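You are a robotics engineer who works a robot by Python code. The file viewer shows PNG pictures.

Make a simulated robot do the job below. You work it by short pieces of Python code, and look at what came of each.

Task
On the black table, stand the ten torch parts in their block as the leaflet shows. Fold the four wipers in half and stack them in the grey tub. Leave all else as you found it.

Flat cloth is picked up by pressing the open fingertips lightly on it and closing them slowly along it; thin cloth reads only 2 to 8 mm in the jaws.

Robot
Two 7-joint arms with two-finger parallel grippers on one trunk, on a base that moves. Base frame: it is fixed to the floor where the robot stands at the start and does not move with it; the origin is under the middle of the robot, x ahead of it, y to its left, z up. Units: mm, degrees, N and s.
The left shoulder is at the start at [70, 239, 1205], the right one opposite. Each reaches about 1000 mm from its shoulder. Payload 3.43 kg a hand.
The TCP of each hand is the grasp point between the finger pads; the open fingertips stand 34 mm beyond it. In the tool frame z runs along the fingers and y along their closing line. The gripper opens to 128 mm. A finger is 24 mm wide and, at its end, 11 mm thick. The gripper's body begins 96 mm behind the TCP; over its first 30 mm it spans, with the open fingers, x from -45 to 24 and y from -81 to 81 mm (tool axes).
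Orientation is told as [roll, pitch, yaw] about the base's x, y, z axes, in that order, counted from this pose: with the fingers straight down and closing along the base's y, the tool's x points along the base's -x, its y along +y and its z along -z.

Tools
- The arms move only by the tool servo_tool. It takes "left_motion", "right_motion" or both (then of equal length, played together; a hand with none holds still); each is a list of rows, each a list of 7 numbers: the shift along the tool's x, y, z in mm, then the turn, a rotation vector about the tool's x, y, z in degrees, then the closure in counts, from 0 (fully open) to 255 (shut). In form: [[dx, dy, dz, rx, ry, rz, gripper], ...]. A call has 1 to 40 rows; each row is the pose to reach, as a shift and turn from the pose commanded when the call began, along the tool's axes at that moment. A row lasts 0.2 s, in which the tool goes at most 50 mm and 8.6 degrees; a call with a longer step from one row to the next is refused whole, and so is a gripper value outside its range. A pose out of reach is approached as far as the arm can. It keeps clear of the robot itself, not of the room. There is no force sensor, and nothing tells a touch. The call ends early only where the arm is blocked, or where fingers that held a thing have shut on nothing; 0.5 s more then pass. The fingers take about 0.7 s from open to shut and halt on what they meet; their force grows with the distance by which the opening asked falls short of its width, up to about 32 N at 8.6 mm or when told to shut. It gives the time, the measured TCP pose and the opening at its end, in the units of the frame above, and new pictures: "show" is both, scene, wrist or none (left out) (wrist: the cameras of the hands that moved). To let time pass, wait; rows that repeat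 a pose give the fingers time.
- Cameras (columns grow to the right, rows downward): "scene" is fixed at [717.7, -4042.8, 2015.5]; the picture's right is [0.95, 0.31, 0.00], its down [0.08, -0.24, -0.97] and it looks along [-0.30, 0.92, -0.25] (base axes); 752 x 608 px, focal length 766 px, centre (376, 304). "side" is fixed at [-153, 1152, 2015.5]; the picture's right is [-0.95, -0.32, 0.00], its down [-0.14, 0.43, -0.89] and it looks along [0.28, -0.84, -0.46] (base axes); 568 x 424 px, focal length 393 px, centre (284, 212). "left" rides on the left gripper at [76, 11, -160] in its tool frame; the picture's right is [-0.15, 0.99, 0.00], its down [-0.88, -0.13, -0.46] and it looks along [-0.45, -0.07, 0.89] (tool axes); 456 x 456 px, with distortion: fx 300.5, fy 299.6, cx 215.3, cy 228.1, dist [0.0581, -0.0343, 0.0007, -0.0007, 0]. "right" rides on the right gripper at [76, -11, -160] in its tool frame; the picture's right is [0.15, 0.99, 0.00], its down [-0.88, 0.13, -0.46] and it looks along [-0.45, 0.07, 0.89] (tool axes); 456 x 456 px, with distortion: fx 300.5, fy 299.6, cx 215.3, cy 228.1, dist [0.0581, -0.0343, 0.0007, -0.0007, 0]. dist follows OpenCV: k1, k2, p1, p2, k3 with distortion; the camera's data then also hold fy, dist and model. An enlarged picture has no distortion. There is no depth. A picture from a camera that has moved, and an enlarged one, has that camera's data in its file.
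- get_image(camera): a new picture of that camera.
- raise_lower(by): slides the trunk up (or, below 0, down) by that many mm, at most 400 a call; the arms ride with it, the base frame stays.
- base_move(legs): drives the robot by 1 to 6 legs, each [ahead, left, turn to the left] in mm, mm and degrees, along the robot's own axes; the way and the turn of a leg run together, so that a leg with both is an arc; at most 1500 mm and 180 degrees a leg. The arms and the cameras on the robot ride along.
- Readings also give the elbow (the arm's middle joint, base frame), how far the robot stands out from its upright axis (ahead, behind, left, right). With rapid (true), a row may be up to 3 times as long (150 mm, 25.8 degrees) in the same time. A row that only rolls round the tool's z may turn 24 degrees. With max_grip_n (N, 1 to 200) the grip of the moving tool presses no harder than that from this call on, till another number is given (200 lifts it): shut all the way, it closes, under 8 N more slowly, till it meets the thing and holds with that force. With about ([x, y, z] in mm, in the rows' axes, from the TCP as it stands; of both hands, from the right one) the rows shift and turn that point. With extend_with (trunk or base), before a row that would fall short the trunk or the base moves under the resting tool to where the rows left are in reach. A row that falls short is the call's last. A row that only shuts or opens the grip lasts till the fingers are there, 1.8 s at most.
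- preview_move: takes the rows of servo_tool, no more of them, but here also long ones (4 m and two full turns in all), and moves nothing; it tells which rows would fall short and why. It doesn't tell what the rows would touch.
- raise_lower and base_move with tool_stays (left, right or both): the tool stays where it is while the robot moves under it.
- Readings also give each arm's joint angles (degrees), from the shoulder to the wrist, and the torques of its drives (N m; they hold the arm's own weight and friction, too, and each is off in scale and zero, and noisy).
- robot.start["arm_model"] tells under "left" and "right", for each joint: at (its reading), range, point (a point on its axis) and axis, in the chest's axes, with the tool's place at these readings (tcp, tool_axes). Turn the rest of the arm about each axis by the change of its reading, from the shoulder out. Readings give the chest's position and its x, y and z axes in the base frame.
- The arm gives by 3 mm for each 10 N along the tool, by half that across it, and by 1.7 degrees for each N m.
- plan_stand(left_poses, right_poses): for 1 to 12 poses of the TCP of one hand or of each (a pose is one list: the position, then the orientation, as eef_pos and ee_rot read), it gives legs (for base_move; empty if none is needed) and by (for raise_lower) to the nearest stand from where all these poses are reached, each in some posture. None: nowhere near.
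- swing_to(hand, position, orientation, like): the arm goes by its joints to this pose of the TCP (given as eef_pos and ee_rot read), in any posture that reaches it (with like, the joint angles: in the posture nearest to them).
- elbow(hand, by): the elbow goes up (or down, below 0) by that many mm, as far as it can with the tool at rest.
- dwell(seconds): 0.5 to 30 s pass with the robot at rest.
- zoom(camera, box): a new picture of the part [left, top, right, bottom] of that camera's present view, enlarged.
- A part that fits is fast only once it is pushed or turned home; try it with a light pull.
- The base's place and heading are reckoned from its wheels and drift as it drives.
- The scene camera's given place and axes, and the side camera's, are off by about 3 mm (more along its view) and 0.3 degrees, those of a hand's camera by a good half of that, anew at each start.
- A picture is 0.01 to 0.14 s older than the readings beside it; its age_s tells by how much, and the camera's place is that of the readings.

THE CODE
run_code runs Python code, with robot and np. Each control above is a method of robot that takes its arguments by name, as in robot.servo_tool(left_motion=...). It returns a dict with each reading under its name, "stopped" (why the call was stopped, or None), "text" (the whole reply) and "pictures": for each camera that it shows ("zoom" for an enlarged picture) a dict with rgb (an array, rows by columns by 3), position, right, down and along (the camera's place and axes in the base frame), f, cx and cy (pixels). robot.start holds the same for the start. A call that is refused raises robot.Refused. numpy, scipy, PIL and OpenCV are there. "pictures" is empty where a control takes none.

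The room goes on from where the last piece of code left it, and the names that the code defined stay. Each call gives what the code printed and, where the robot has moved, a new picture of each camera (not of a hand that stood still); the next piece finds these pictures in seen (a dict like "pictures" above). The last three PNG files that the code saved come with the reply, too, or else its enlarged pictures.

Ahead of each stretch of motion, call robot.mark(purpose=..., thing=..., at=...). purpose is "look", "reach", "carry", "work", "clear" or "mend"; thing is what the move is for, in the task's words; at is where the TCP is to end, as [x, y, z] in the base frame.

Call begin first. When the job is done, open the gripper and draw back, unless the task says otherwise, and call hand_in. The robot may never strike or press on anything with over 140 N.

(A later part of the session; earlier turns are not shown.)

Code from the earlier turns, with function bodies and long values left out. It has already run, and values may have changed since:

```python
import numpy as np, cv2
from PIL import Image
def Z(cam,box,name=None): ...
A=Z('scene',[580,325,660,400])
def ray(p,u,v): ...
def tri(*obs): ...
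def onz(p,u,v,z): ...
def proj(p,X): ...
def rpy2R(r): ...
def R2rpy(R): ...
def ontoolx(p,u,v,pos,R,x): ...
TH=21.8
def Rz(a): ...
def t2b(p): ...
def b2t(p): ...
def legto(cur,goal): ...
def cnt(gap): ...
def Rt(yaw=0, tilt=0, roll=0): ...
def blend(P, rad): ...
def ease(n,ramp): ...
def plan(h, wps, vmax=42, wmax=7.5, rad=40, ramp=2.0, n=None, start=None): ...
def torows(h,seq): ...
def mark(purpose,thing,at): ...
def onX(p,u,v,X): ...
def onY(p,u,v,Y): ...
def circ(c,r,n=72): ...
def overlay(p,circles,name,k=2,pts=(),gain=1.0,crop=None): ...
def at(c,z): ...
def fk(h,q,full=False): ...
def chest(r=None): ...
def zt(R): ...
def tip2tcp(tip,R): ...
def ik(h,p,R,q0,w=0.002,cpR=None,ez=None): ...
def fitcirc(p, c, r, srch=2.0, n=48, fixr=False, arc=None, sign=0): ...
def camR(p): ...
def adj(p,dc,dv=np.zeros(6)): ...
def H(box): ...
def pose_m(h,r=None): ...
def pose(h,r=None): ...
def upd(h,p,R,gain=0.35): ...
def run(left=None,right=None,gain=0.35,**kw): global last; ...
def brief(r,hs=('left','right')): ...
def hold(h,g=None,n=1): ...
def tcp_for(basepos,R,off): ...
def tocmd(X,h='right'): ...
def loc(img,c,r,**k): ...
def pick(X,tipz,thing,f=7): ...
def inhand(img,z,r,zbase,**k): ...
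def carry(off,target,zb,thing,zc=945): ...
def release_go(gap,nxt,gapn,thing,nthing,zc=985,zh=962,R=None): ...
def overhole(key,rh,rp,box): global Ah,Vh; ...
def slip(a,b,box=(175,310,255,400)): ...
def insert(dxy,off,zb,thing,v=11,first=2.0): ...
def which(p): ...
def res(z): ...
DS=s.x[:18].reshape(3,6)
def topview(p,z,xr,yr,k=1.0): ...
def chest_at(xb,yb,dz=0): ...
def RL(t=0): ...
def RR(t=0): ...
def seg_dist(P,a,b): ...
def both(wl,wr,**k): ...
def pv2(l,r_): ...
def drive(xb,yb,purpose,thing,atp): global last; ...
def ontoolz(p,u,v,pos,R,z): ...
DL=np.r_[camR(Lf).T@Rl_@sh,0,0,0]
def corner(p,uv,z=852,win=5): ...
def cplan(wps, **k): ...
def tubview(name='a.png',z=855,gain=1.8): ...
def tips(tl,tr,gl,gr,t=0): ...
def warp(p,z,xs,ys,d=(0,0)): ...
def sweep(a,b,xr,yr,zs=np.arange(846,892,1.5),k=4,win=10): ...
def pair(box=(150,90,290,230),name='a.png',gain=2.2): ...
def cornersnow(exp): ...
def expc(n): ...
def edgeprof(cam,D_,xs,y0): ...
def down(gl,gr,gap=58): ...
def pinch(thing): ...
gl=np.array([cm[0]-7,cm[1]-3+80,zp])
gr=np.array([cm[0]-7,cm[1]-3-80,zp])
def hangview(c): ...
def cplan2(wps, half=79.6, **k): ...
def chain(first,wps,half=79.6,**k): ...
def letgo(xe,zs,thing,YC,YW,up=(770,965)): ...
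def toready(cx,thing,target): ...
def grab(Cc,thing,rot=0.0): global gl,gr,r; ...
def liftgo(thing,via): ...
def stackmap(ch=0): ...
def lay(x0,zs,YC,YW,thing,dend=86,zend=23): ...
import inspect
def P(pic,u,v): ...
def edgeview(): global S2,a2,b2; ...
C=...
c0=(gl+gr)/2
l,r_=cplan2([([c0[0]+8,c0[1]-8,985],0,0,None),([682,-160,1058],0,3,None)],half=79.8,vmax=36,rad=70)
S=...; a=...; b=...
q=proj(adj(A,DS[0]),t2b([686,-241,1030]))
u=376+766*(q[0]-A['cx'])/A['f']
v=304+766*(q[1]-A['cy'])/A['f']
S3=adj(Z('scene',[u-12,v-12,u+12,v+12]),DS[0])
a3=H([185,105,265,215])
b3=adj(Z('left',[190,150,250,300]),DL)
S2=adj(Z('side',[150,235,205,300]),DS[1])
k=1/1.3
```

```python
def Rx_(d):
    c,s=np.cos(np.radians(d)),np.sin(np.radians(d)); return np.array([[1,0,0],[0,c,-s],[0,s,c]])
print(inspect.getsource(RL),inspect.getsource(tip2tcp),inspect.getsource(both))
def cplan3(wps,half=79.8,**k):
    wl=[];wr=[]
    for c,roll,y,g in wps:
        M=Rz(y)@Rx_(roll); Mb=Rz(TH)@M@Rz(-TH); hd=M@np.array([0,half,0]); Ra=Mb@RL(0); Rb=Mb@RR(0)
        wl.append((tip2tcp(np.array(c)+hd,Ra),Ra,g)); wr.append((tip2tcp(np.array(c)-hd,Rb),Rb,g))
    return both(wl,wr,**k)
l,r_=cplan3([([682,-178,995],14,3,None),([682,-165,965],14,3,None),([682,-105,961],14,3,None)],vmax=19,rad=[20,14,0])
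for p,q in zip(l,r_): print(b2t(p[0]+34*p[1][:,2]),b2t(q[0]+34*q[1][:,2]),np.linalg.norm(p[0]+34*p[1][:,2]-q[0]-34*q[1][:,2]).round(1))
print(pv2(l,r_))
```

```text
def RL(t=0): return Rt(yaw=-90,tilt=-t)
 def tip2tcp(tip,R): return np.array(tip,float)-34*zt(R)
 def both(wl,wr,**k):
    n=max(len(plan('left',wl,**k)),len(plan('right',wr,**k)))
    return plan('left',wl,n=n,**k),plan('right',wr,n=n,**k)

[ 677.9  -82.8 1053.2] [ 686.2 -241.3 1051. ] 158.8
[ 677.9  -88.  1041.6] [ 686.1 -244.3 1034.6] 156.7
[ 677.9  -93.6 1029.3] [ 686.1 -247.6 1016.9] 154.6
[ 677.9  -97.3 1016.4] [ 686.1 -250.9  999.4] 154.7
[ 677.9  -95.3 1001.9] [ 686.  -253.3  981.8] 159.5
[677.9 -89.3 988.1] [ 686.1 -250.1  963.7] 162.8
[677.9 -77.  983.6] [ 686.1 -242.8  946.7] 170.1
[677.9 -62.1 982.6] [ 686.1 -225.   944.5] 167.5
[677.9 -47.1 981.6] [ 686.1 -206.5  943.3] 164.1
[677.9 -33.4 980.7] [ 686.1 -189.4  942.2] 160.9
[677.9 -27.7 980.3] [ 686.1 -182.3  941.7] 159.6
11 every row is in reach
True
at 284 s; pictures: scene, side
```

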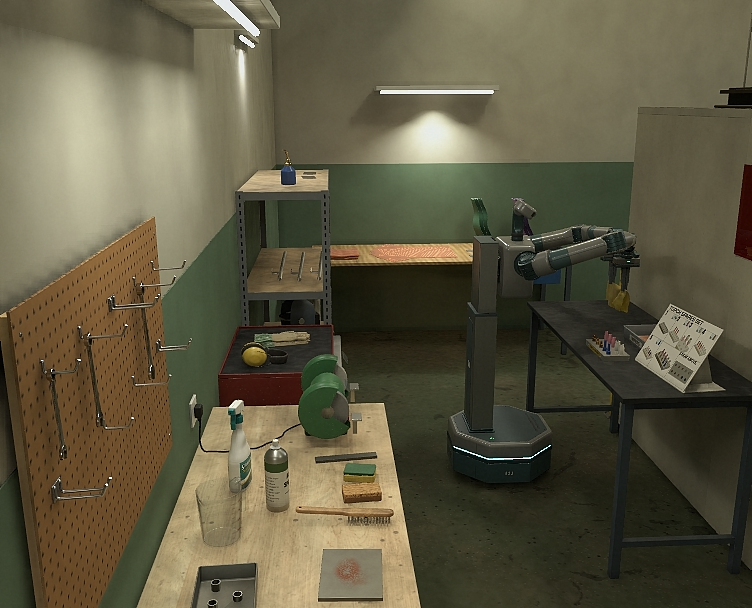

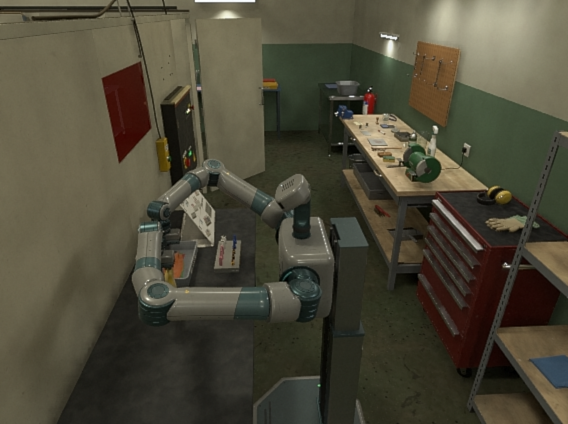

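```python
from scipy.interpolate import PchipInterpolator
def rigid(W,T,half=79.8,g=255):
    # W rows: x,y,z of the centre between the fingertips, roll, yaw, tilt ; T: row numbers
    W=np.array(W,float); W=np.vstack([W[0],W,W[-1]]); T=[T[0]-1]+list(T)+[T[-1]+1]
    f=PchipInterpolator(T,W); l=[];r_=[]
    for i in range(1,T[-2]+1):
        w=f(i); M=Rz(w[4])@Rx_(w[3]); Mb=Rz(TH)@M@Rz(-TH); hd=M@np.array([0,half,0]); Ra=Mb@RL(w[5]); Rb=Mb@RR(w[5])
        l.append((t2b(tip2tcp(w[:3]+hd,Ra)),Ra,g)); r_.append((t2b(tip2tcp(w[:3]-hd,Rb)),Rb,g))
    return l,r_
def showp(l,r_):
    for p,q in zip(l,r_): print(b2t(p[0]+34*p[1][:,2]),b2t(q[0]+34*q[1][:,2]),np.linalg.norm(p[0]+34*p[1][:,2]-q[0]-34*q[1][:,2]).round(1))
l,r_=rigid([[682,-161,1058,0,3,0],[682,-175,995,13,3,0],[682,-163,965,14,3,0],[682,-105,961,14,3,0]],[0,5,7,13])
showp(l,r_)
if pv2(l,r_):
    mark('mend','yellow wiper',[682,-113,994])
    r=run(left=l,right=r_,gain=0.3)
    S,a,b=hangview([682,-105,965])
```

```text
[ 677.8  -82.8 1055.4] [ 686.2 -242.1 1052. ] 159.6
[ 677.8  -86.5 1048.3] [ 686.2 -245.4 1036.6] 159.6
[ 677.9  -91.1 1038.1] [ 686.1 -249.  1016.2] 159.6
[ 677.9  -95.4 1025.9] [ 686.1 -251.7  995. ] 159.6
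[ 677.9  -97.4 1013. ] [ 686.1 -252.6  977. ] 159.6
[677.9 -93.4 995.8] [ 686.1 -248.2  958. ] 159.6
[677.9 -85.7 984.3] [ 686.1 -240.3  945.7] 159.6
[677.9 -76.4 983. ] [ 686.1 -231.1  944.4] 159.6
[677.9 -64.3 981.9] [ 686.1 -219.   943.3] 159.6
[677.9 -51.3 981.2] [ 686.1 -206.   942.6] 159.6
[677.9 -39.5 980.7] [ 686.1 -194.2  942.1] 159.6
[677.9 -31.  980.4] [ 686.1 -185.6  941.8] 159.6
[677.9 -27.7 980.3] [ 686.1 -182.3  941.7] 159.6
13 every row is in reach
t=287.2 stopped=None
 left T[ 678.2  -36.9 1013.1] rpy[  0.1  14.1 -86.7] gap 2.2 q[ 99.  13. -97.  94.  97. -99.  -7.]
 right T[ 686.2 -191.5  974.5] rpy[ -0.  -14.   92.9] gap 2.2 q[ 104.   35. -110.  105.  105.  -63.  -28.]
at 287 s; pictures: scene, right, left, side, b.png, a.png
```

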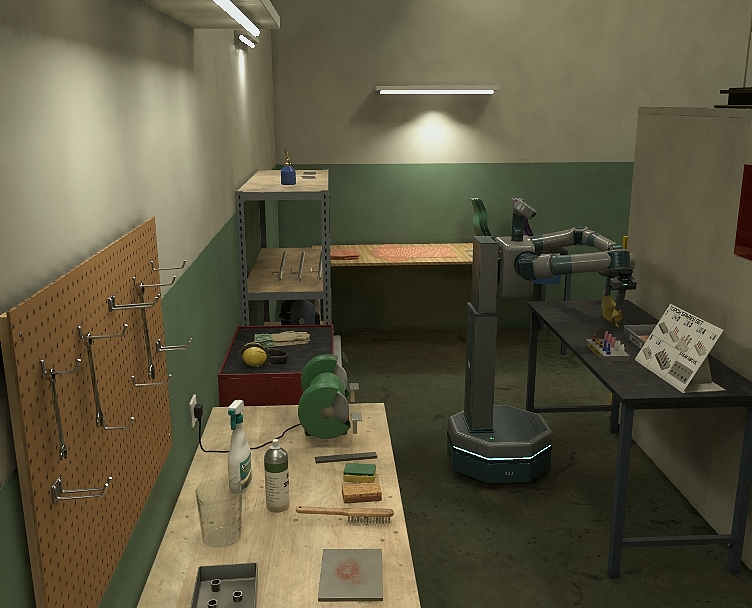

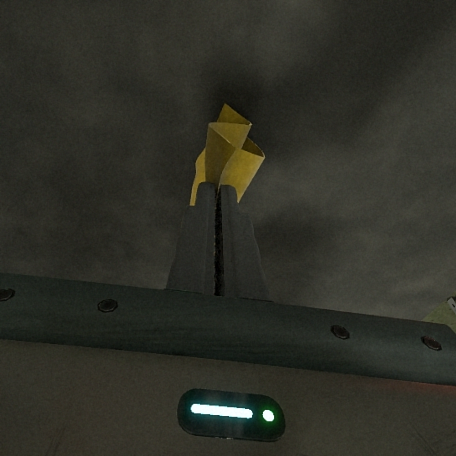

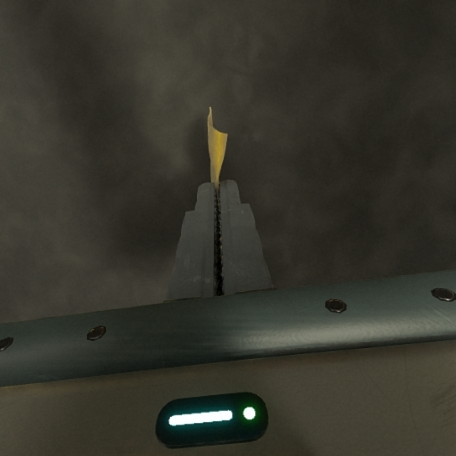

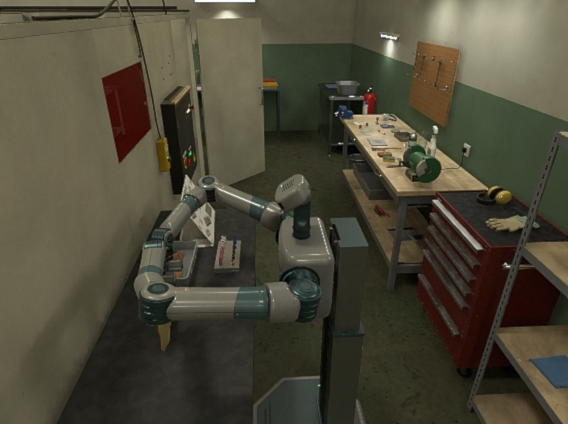

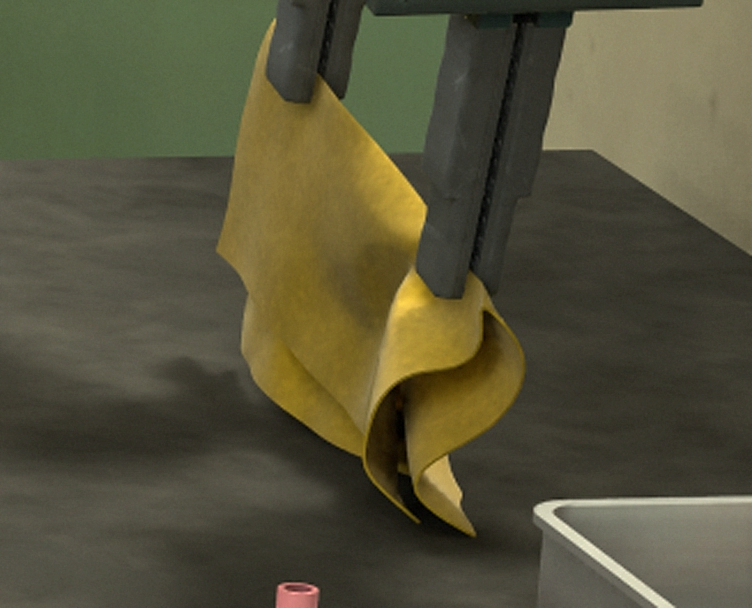

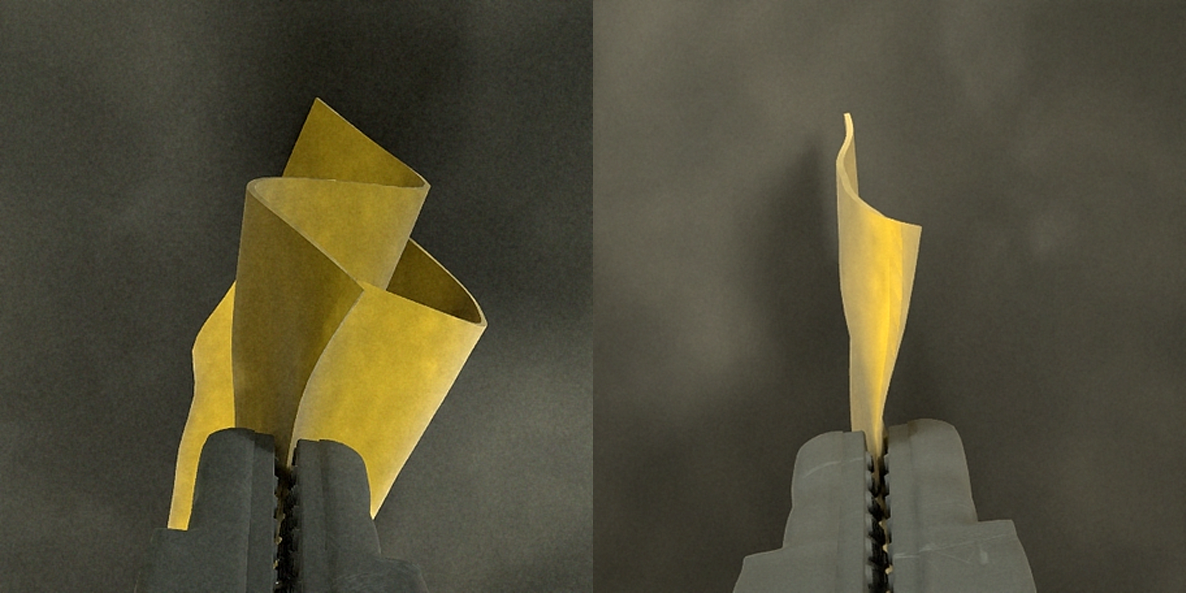

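```python
l,r_=rigid([[682,-105,961,14,3,0],[682,-95,1000,13,3,0],[682,-112,1040,4,3,0],[682,-125,1052,0,3,0]],[0,4,8,11])
if pv2(l,r_):
    mark('carry','yellow wiper',[682,-125,1086])
    r=run(left=l,right=r_,gain=0.3); print(b2t(r['right_elbow']))
    S,a,b=hangview([682,-125,1052])
```

```text
11 every row is in reach
t=290.0 stopped=None
 left T[ 677.7  -45.4 1086. ] rpy[ -0.2   0.1 -87.2] gap 2.2 q[102.  19. -88.  97. 102. -94.  -9.]
 right T[ 686.  -205.3 1085.9] rpy[-0.1 -0.2 93. ] gap 2.2 q[ 116.   30. -109.  102.  111.  -80.  -26.]
[ 519.6 -499.7 1369. ]
at 290 s; pictures: scene, right, left, side, b.png, a.png
```

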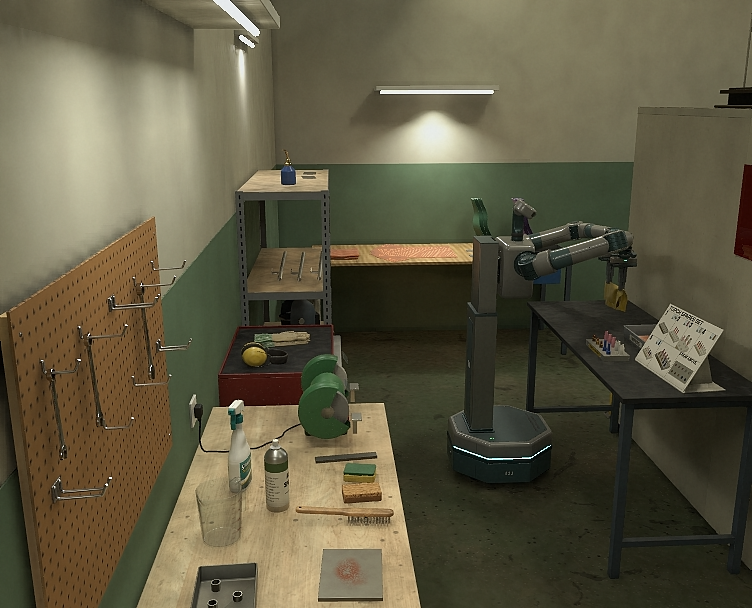

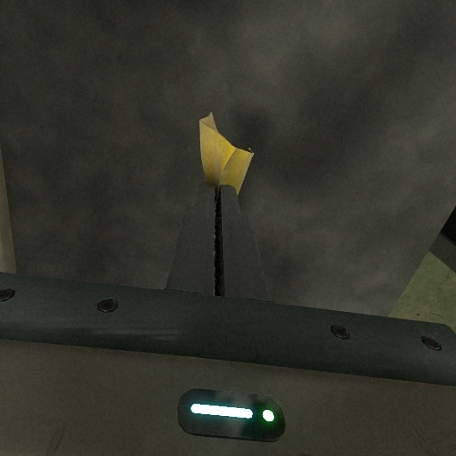

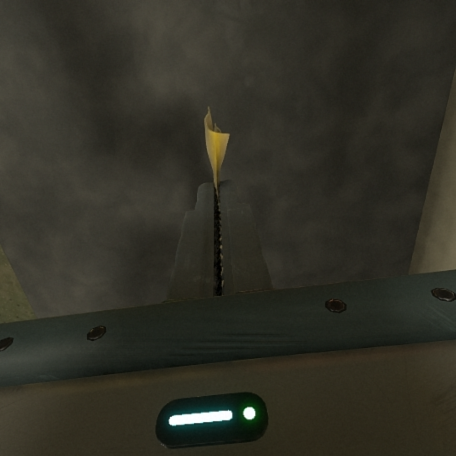

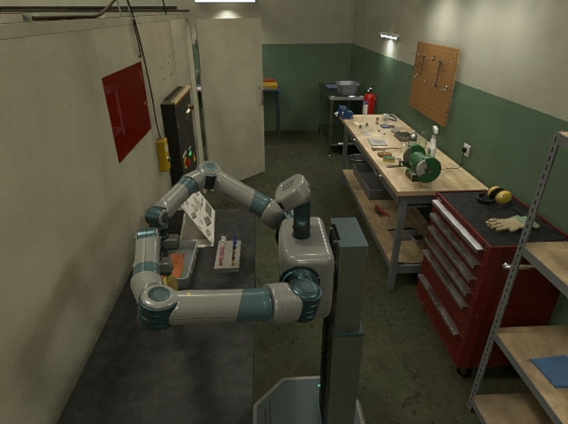

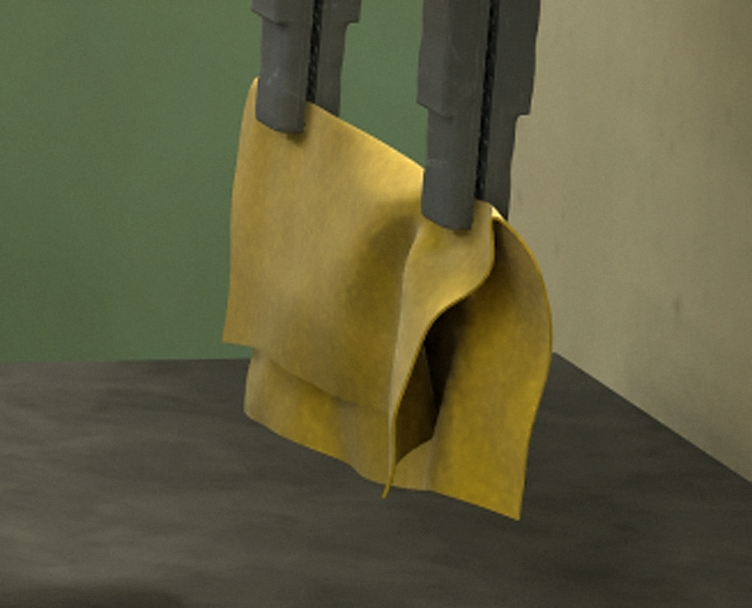

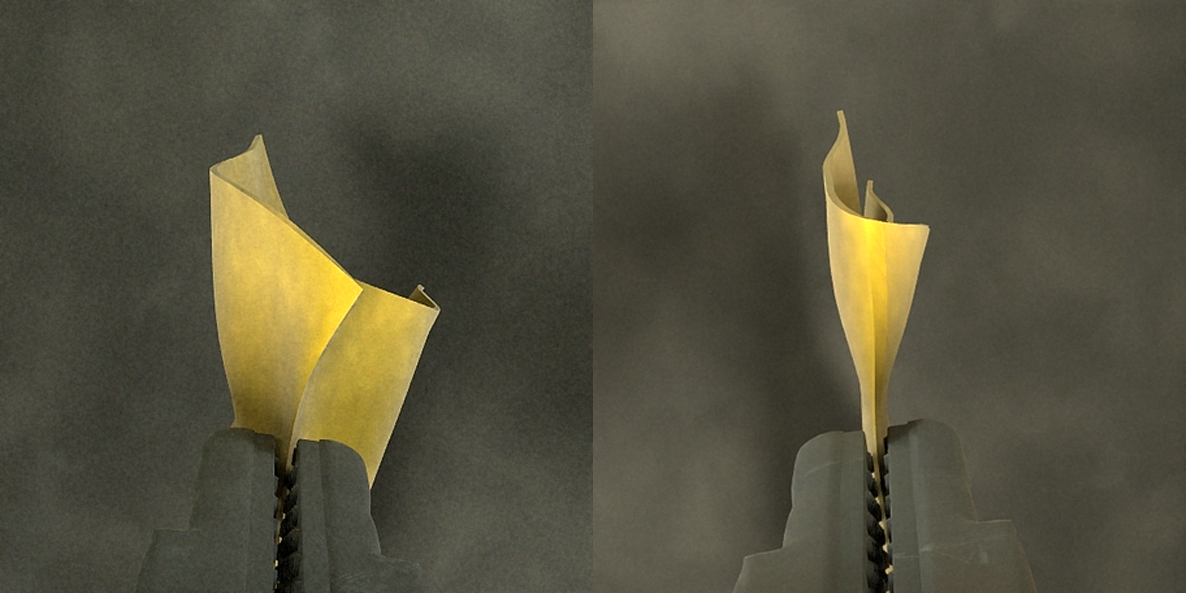

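```python
k=1/1.3; c=np.array([682,-125,1052])
for nm,o1,o2 in [('far R corner',(a,259*k,137*k),(S,519,519)),('fold R end',(a,361*k,290*k),(S,495,218)),('near L corner',(b,(840-593)*k,112*k),(S,223,342)),('far L corner',(b,(870-593)*k,182*k),(S,247,413)),('near R corner',(a,420*k,288*k),(S,385,497)),('near R edge bend',(a,438*k,310*k),(S,422,345)),('near R edge bend',(a,438*k,310*k),(S,435,322)),('near R edge bend',(a,438*k,310*k),(S,408,380)),('far R edge',(a,211*k,170*k),(S,551,335))]:
    X,e=tri(o1,o2); print(nm,b2t(X)-c,np.round(e,1))
S2=adj(Z('side',[150,250,205,310]),DS[1]); Image.fromarray(cv2.resize(np.clip(S2['rgb']*1.8,0,255).astype(np.uint8),None,fx=1.5,fy=1.5)).save('c.png')
q=proj(adj(A,DS[0]),t2b([680,-205,1000])); u=376+766*(q[0]-A['cx'])/A['f']; v=304+766*(q[1]-A['cy'])/A['f']
S3=adj(Z('scene',[u-14,v-14,u+14,v+14]),DS[0]); Image.fromarray(cv2.resize(np.clip(S3['rgb']*2.2,0,255).astype(np.uint8),None,fx=1.5,fy=1.5)).save('b.png')
```

```text
far R corner [  16.2 -122.4 -108.1] [0.6 0.6]
fold R end [  -1.3 -118.1    8.7] [0.2 0.2]
near L corner [ -10.8  129.2 -103.1] [1.3 1.3]
far L corner [  -5.9  110.7 -127.8] [1. 1.]
near R corner [ -26.9  -97.6 -105.6] [0.5 0.5]
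near R edge bend [ -21.4 -106.7  -43.2] [0.1 0.1]
near R edge bend [ -18.9 -109.2  -33.4] [0.9 0.9]
near R edge bend [ -24.1 -103.5  -57.9] [0.3 0.3]
far R edge [  23.  -123.3  -36. ] [1.3 1.3]
at 290 s; pictures: c.png, b.png
```

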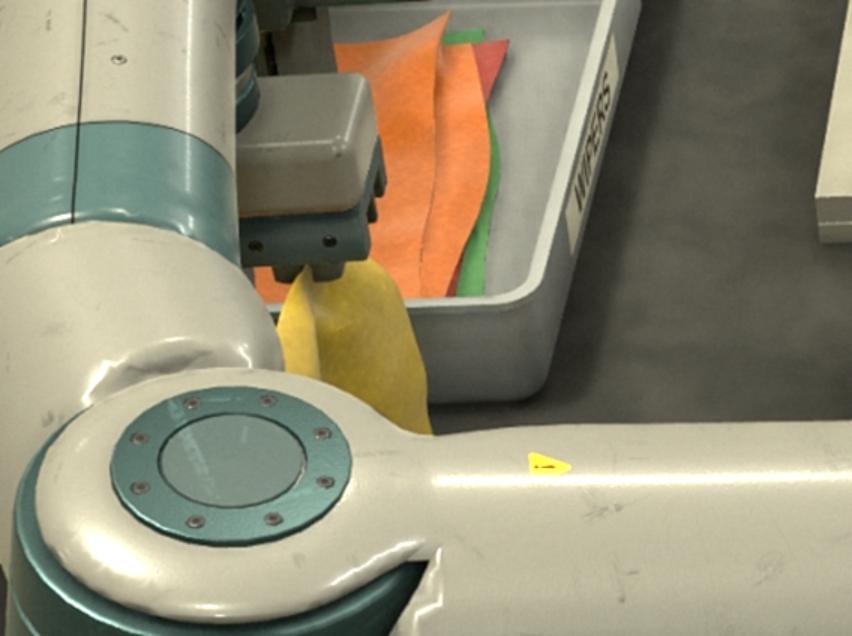

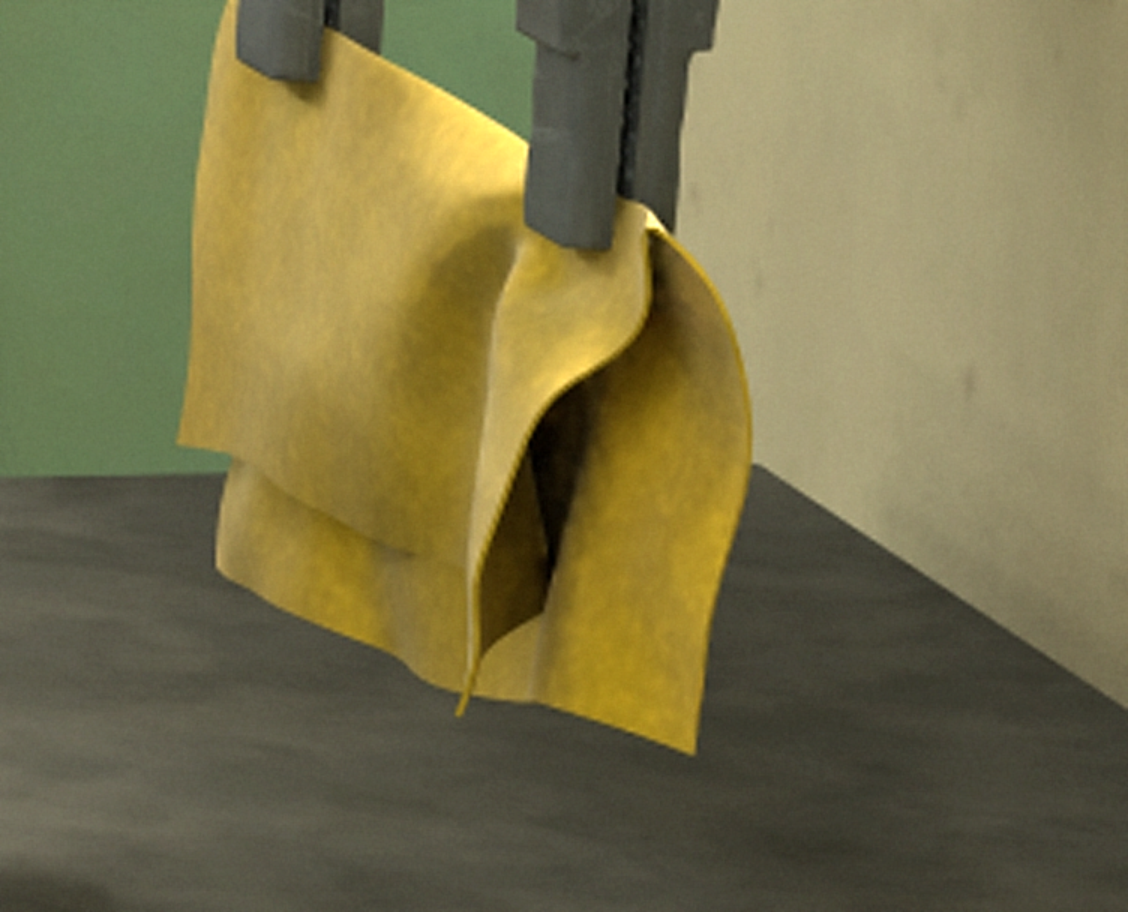

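```python
r=drive(98,-366,'carry','yellow wiper',[683,-415,1086])
cc=(b2t(pose('left')[0])+b2t(pose('right')[0]))/2-[0,0,34]; print(cc, b2t(r['right_elbow']))
a=H([90,0,300,200])
Image.fromarray(np.clip(topview(a,862,(640,880),(-720,-380),3)*2.0,0,255).astype(np.uint8)).save('a.png')
S,a_,b_=None,None,None
```

```text
[-0.11501954217313161, -290.2220772063431, -0.3999999999999986]
t=292.5 stopped=None
 left T[ 679.1 -349.3 1086.1] rpy[ -0.1   0.3 -87.7] gap 2.2 q[102.  19. -88.  97. 102. -94.  -9.]
 right T[ 686.1 -508.8 1085.4] rpy[ 0.  -0.2 92.5] gap 2.2 q[ 116.   30. -109.  102.  111.  -80.  -26.]
base [  95.8 -373.9    0. ] 21.6 None
[ 682.6 -429.  1051.8] [ 516.4 -801.1 1368. ]
at 293 s; pictures: scene, right, left, side, a.png
```

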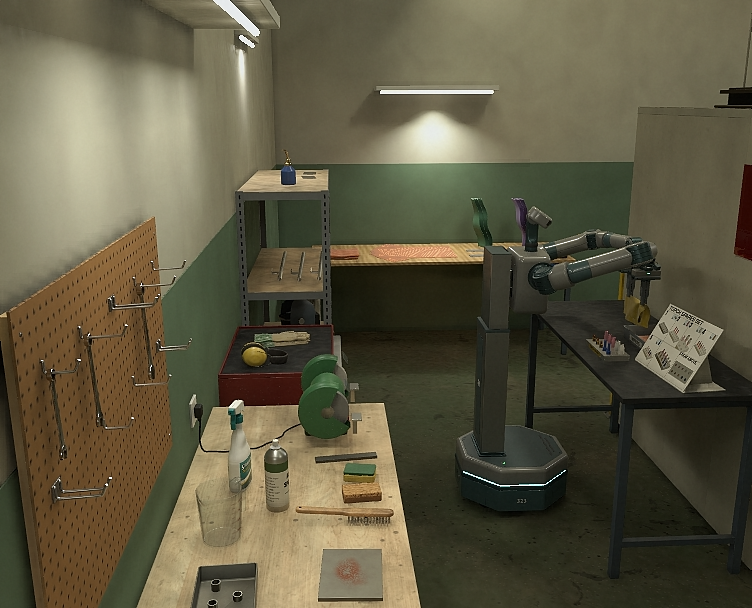

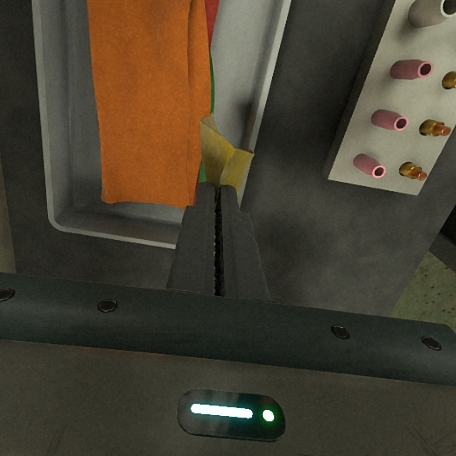

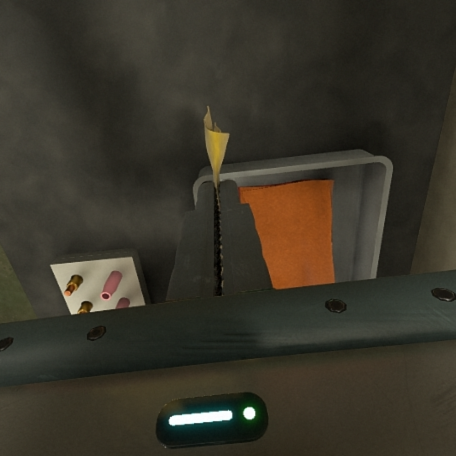

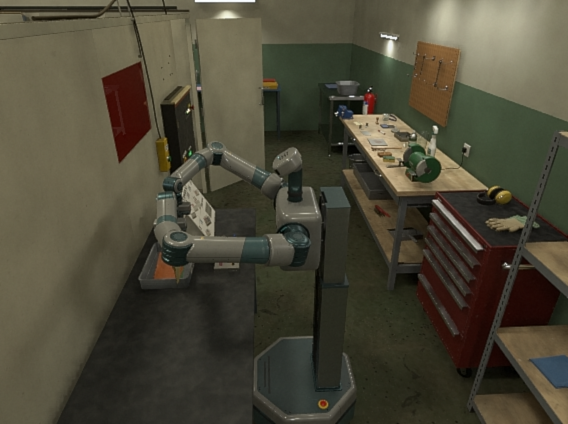

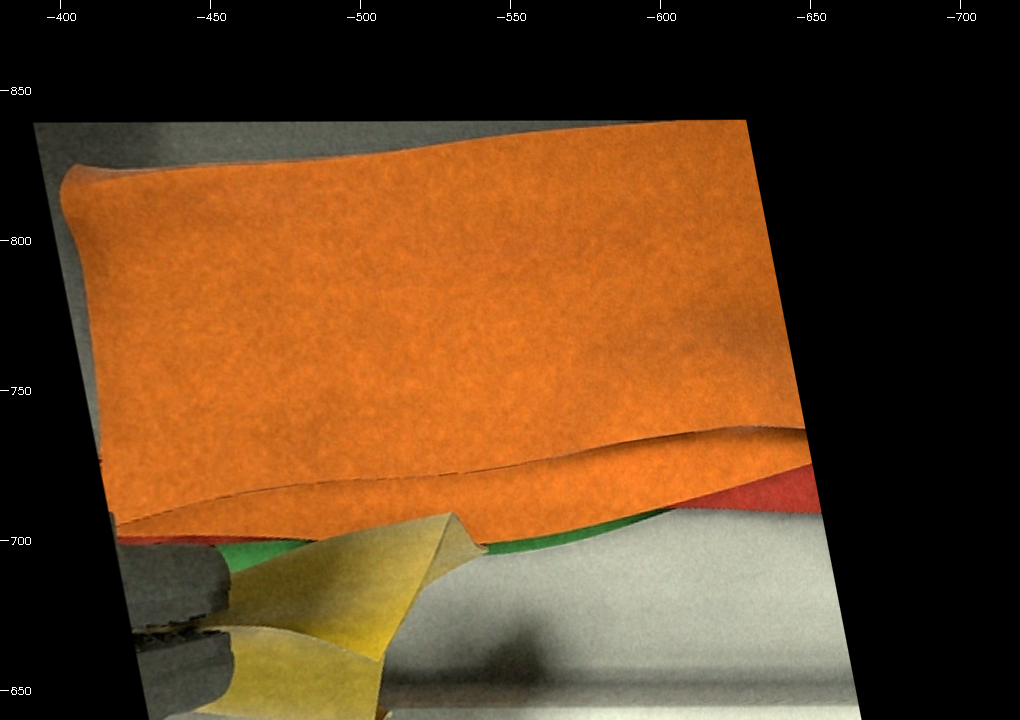

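```python
S,a,b=hangview(cc)
S2=adj(Z('side',[165,240,195,270]),DS[1]); Image.fromarray(cv2.resize(np.clip(S2['rgb']*1.6,0,255).astype(np.uint8),None,fx=1.5,fy=1.5)).save('c.png')
a4=H([150,0,250,100]); Image.fromarray(cv2.resize(np.clip(a4['rgb']*2.0,0,255).astype(np.uint8),None,fx=1.5,fy=1.5)).save('a.png')
```

```text
at 293 s; pictures: b.png, c.png, a.png
```

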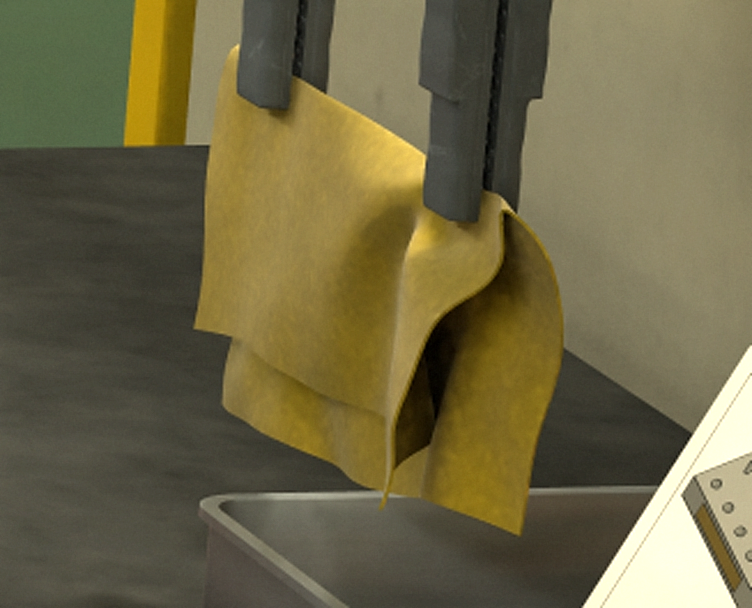

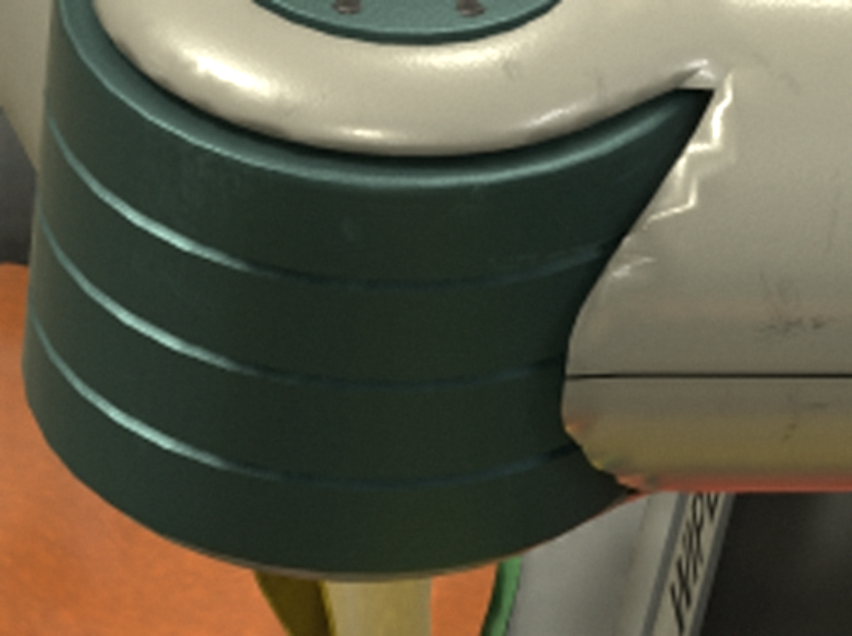

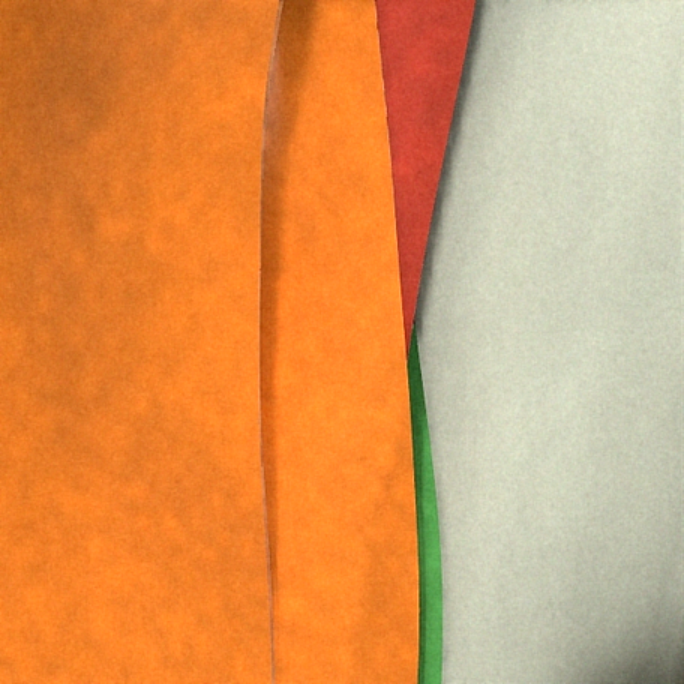

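```python
S2=adj(Z('side',[163,258,193,290]),DS[1]); Image.fromarray(cv2.resize(np.clip(S2['rgb']*1.6,0,255).astype(np.uint8),None,fx=1.5,fy=1.5)).save('c.png')
b4=adj(Z('left',[192,100,240,150]),DL); Image.fromarray(cv2.resize(np.clip(b4['rgb']*2.0,0,255).astype(np.uint8),None,fx=1.5,fy=1.5)).save('a.png')
q=proj(adj(A,DS[0]),t2b([680,-410,955])); u=376+766*(q[0]-A['cx'])/A['f']; v=304+766*(q[1]-A['cy'])/A['f']
S3=adj(Z('scene',[u-12,v-9,u+12,v+9]),DS[0]); Image.fromarray(cv2.resize(np.clip(S3['rgb']*2.2,0,255).astype(np.uint8),None,fx=1.5,fy=1.5)).save('b.png')
```

```text
at 293 s; pictures: c.png, a.png, b.png
```

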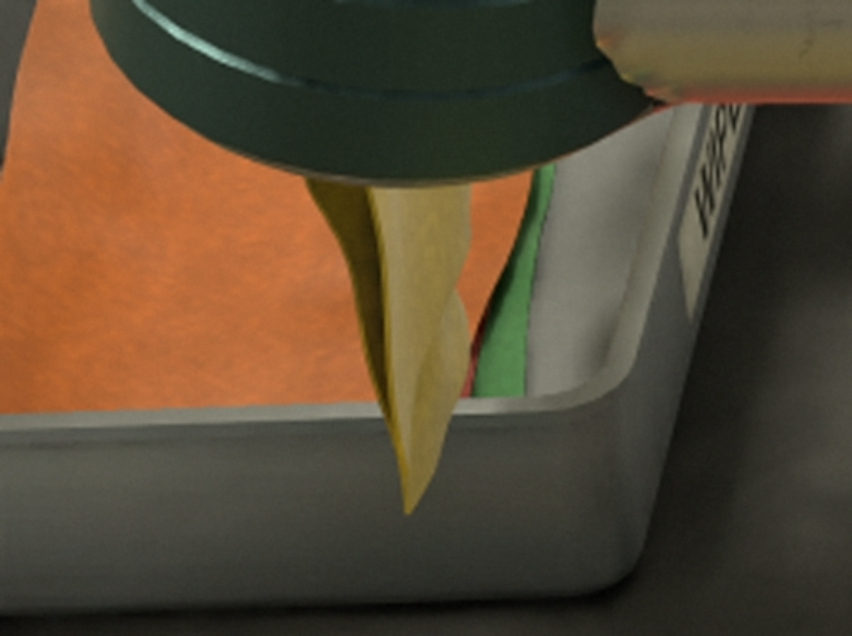

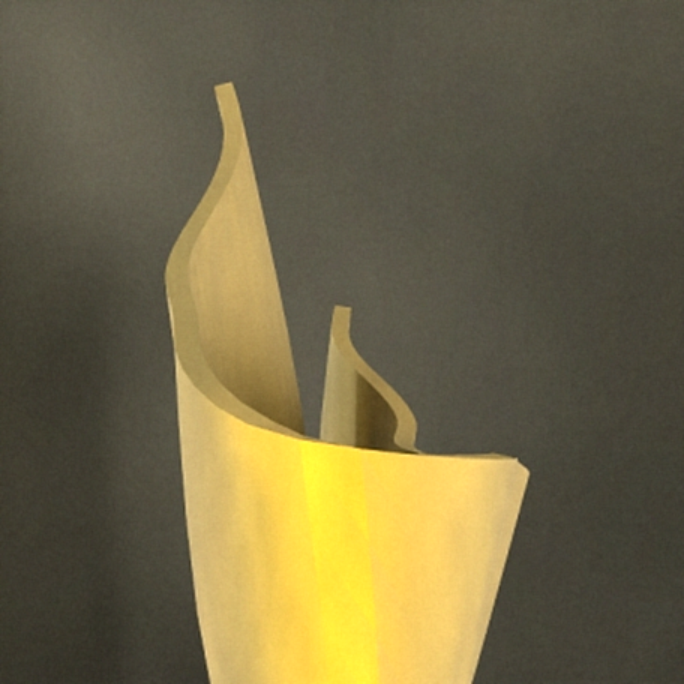

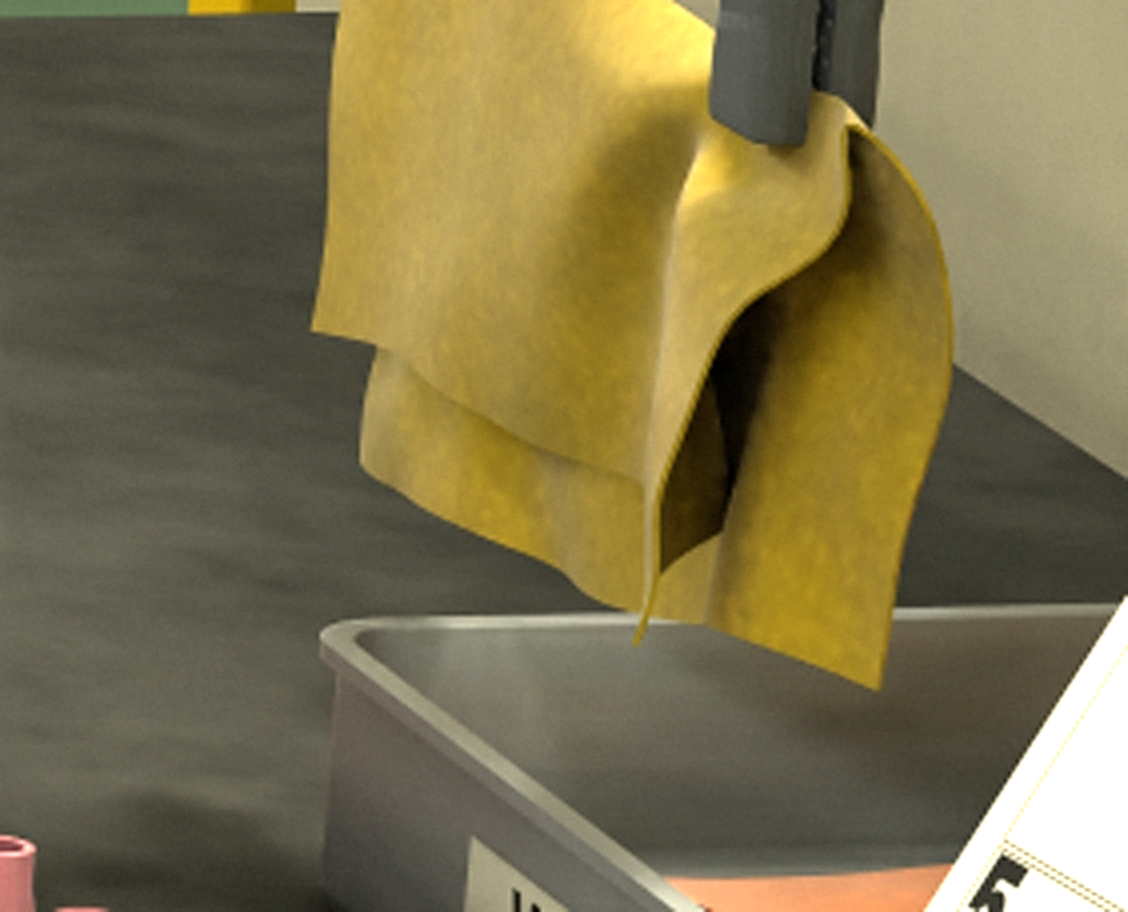

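```python
YC=-531.5
l,r_=rigid([[682.6,-429,1051.8,0,2.5,0],[682,-505,1030,0,2.5,0],[682,-530,1003,0,2.5,0],[684,YC,986,0,2.5,0],[699,YC,974,0,2.5,0],[702,YC,965,0,2.5,0]],[0,5,8,10,13,15])
showp(l,r_)
if pv2(l,r_):
    mark('carry','yellow wiper',[702,YC,999])
    r=run(left=l,right=r_,gain=0.3,show='none'); print(b2t(r['right_elbow']))
a,b=pair((155,85,285,215),gain=1.8)
S2=adj(Z('side',[160,250,195,285]),DS[1]); Image.fromarray(cv2.resize(np.clip(S2['rgb']*1.8,0,255).astype(np.uint8),None,fx=1.5,fy=1.5)).save('c.png')
```

```text
[ 679.1 -355.5 1050.5] [ 686.  -514.9 1050.5] 159.6
[ 678.9 -371.  1047. ] [ 685.9 -530.4 1047. ] 159.6
[ 678.7 -391.  1042. ] [ 685.7 -550.4 1042. ] 159.6
[ 678.6 -410.6 1036.1] [ 685.5 -570.1 1036.1] 159.6
[ 678.5 -425.3 1030. ] [ 685.5 -584.7 1030. ] 159.6
[ 678.5 -436.1 1022.3] [ 685.5 -595.6 1022.3] 159.6
[ 678.5 -445.6 1012.5] [ 685.5 -605.  1012.5] 159.6
[ 678.5 -450.3 1003. ] [ 685.5 -609.7 1003. ] 159.6
[ 679.1 -451.4  993.7] [ 686.1 -610.8  993.7] 159.6
[ 680.5 -451.8  986. ] [ 687.5 -611.2  986. ] 159.6
[ 684.6 -451.8  981.4] [ 691.6 -611.2  981.4] 159.6
[ 691.  -451.8  977.8] [ 698.  -611.2  977.8] 159.6
[ 695.5 -451.8  974. ] [ 702.5 -611.2  974. ] 159.6
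[ 697.6 -451.8  968.4] [ 704.5 -611.2  968.4] 159.6
[ 698.5 -451.8  965. ] [ 705.5 -611.2  965. ] 159.6
15 every row is in reach
t=296.3 stopped=None
 left T[ 698.4 -451.1  999.2] rpy[  0.2  -0.2 -87.7] gap 2.2 q[ 95.   6. -92.  85.  95. -88.  -9.]
 right T[ 705.9 -610.6  999.4] rpy[ 0.  -0.1 92.6] gap 2.2 q[ 110.   40. -114.  102.  103.  -76.  -35.]
[ 495.1 -867.9 1313. ]
at 296 s; pictures: scene, right, left, side, a.png, c.png
```

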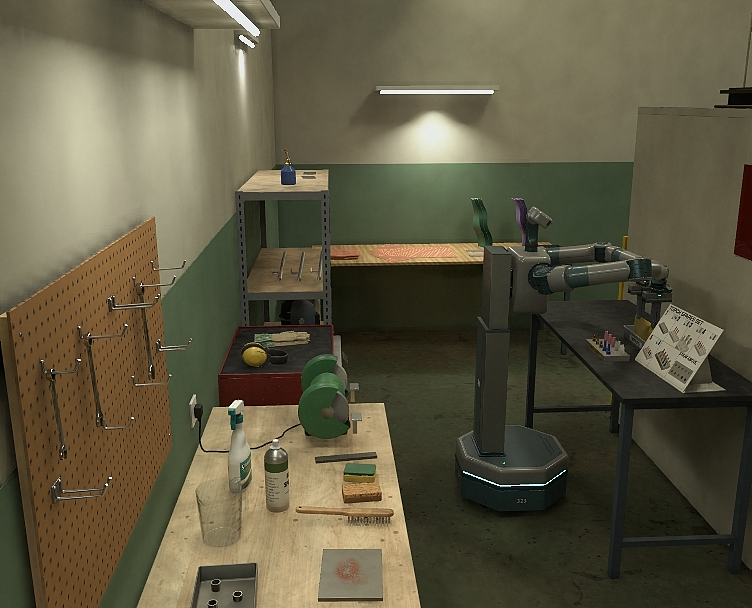

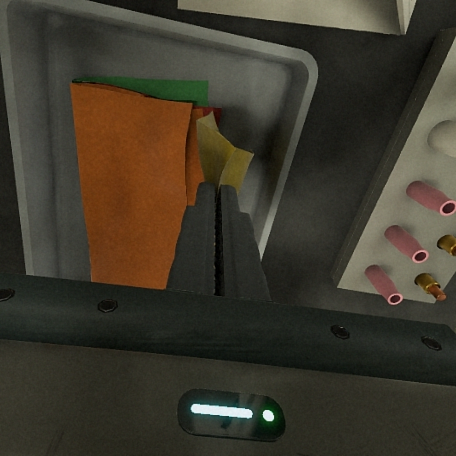

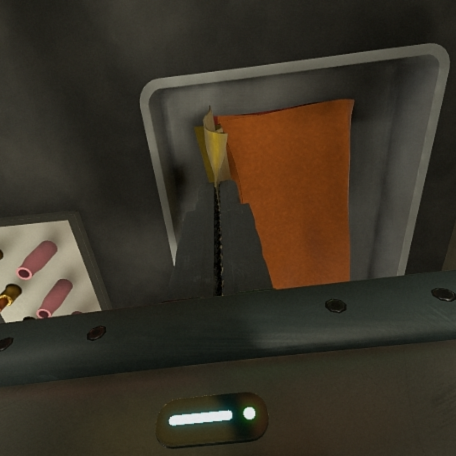

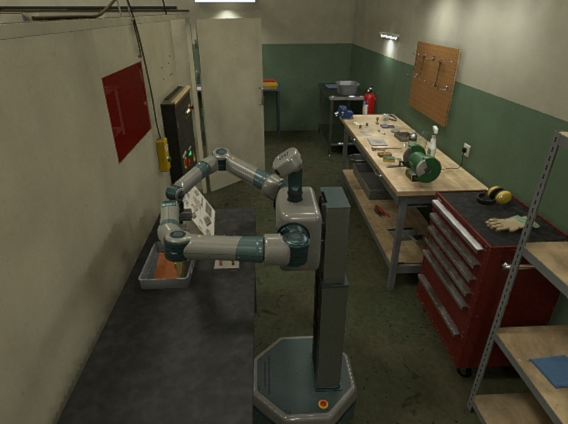

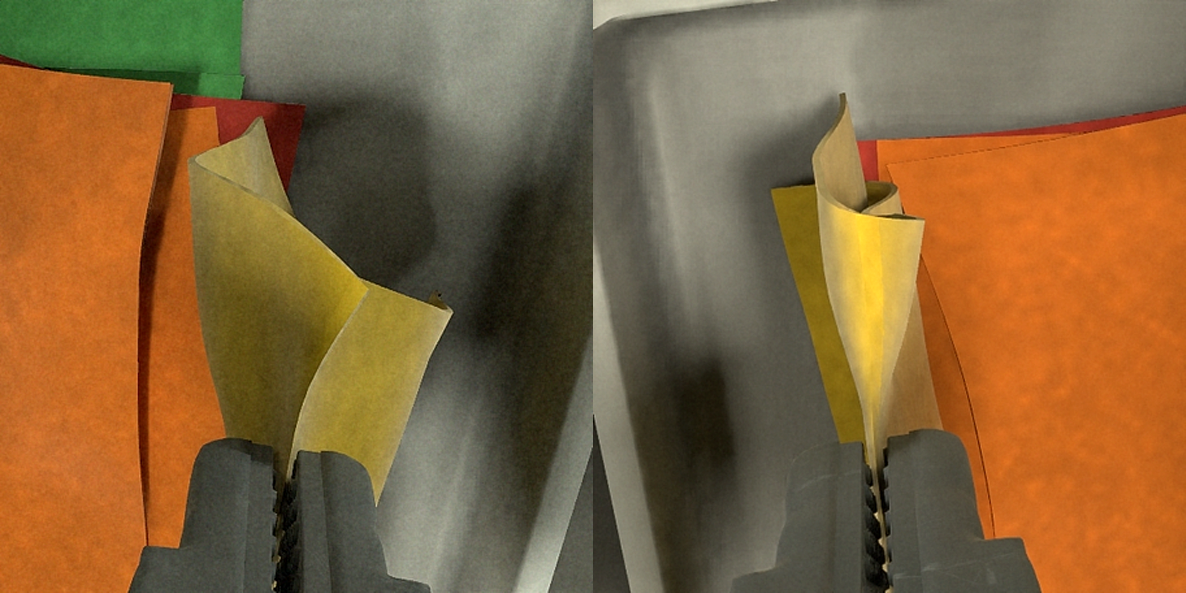

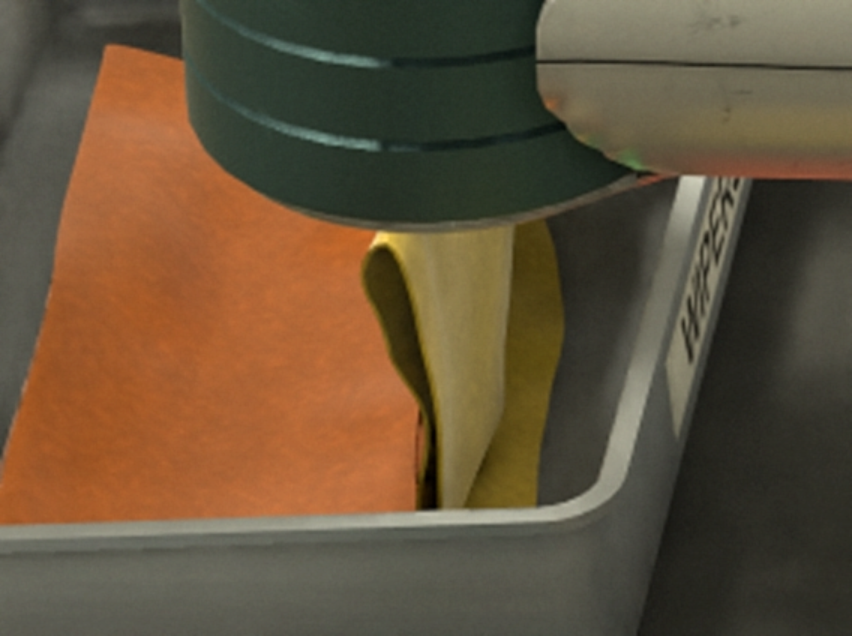

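```python
k=1/1.3
print('R bottom',b2t(onz(a,259*k,119*k,859.5)),'L bottom',b2t(onz(b,(771-593)*k,188*k,856)), 'L near',b2t(onz(b,(843-593)*k,95*k,862)))
l,r_=rigid([[702,YC,965,0,2.5,0],[693,YC,966,0,0.7,0],[696,YC,959,0,1.5,0],[713,YC,955,0,5,0],[728,YC,951,0,7,0],[751,YC,939,0,7.5,-1],[770,YC,920,0,7.5,-2.5],[781,YC,903,0,7,-3.5],[787,YC,892,0,6.5,-4]],[0,2,4,6,7,9,11,13,15])
showp(l,r_)
if pv2(l,r_):
    mark('carry','yellow wiper',[789,YC,926])
    r=run(left=l,right=r_,gain=0.3,show='none'); print(b2t(r['right_elbow']))
a,b=tubview(z=862,gain=1.5)
S2=adj(Z('side',[140,245,195,295]),DS[1]); Image.fromarray(cv2.resize(np.clip(S2['rgb']*1.6,0,255).astype(np.uint8),None,fx=1.5,fy=1.5)).save('c.png')
```

```text
R bottom [ 717.9 -654.8  859.5] L bottom [ 678.6 -419.3  856. ] L near [ 695.9 -402.2  862. ]
[ 695.3 -451.7  965.5] [ 699.7 -611.3  965.5] 159.6
[ 692.  -451.7  966. ] [ 694.  -611.3  966. ] 159.6
[ 692.6 -451.7  963.1] [ 695.2 -611.3  963.1] 159.6
[ 693.9 -451.7  959. ] [ 698.1 -611.3  959. ] 159.6
[ 698.2 -451.8  957.1] [ 706.4 -611.2  957.1] 159.6
[ 706. -452.  955.] [ 720. -611.  955.] 159.6
[ 718.3 -452.3  951. ] [ 737.7 -610.7  951. ] 159.6
[ 730.  -452.4  945.7] [ 750.4 -610.6  945.7] 159.6
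[ 740.6 -452.4  939. ] [ 761.4 -610.6  939. ] 159.6
[ 750.9 -452.4  929.9] [ 771.8 -610.6  929.9] 159.6
[ 759.6 -452.4  920. ] [ 780.4 -610.6  920. ] 159.6
[ 766.1 -452.3  910.9] [ 786.4 -610.7  910.9] 159.6
[ 771.3 -452.3  903. ] [ 790.7 -610.7  903. ] 159.6
[ 775.7 -452.2  895.8] [ 794.3 -610.8  895.8] 159.6
[ 778.  -452.2  892. ] [ 796.  -610.8  892. ] 159.6
15 every row is in reach
t=299.8 stopped=None
 left T[ 780.  -452.2  925.6] rpy[ -4.    0.2 -83.5] gap 2.2 q[ 88.  -1. -94.  59.  94. -87. -24.]
 right T[ 798.4 -610.4  926.2] rpy[ 3.7  0.  96.6] gap 2.2 q[  99.   30. -113.   77.  104.  -77.  -54.]
[ 547.3 -804.8 1253. ]
at 300 s; pictures: scene, right, left, side, a.png, c.png
```

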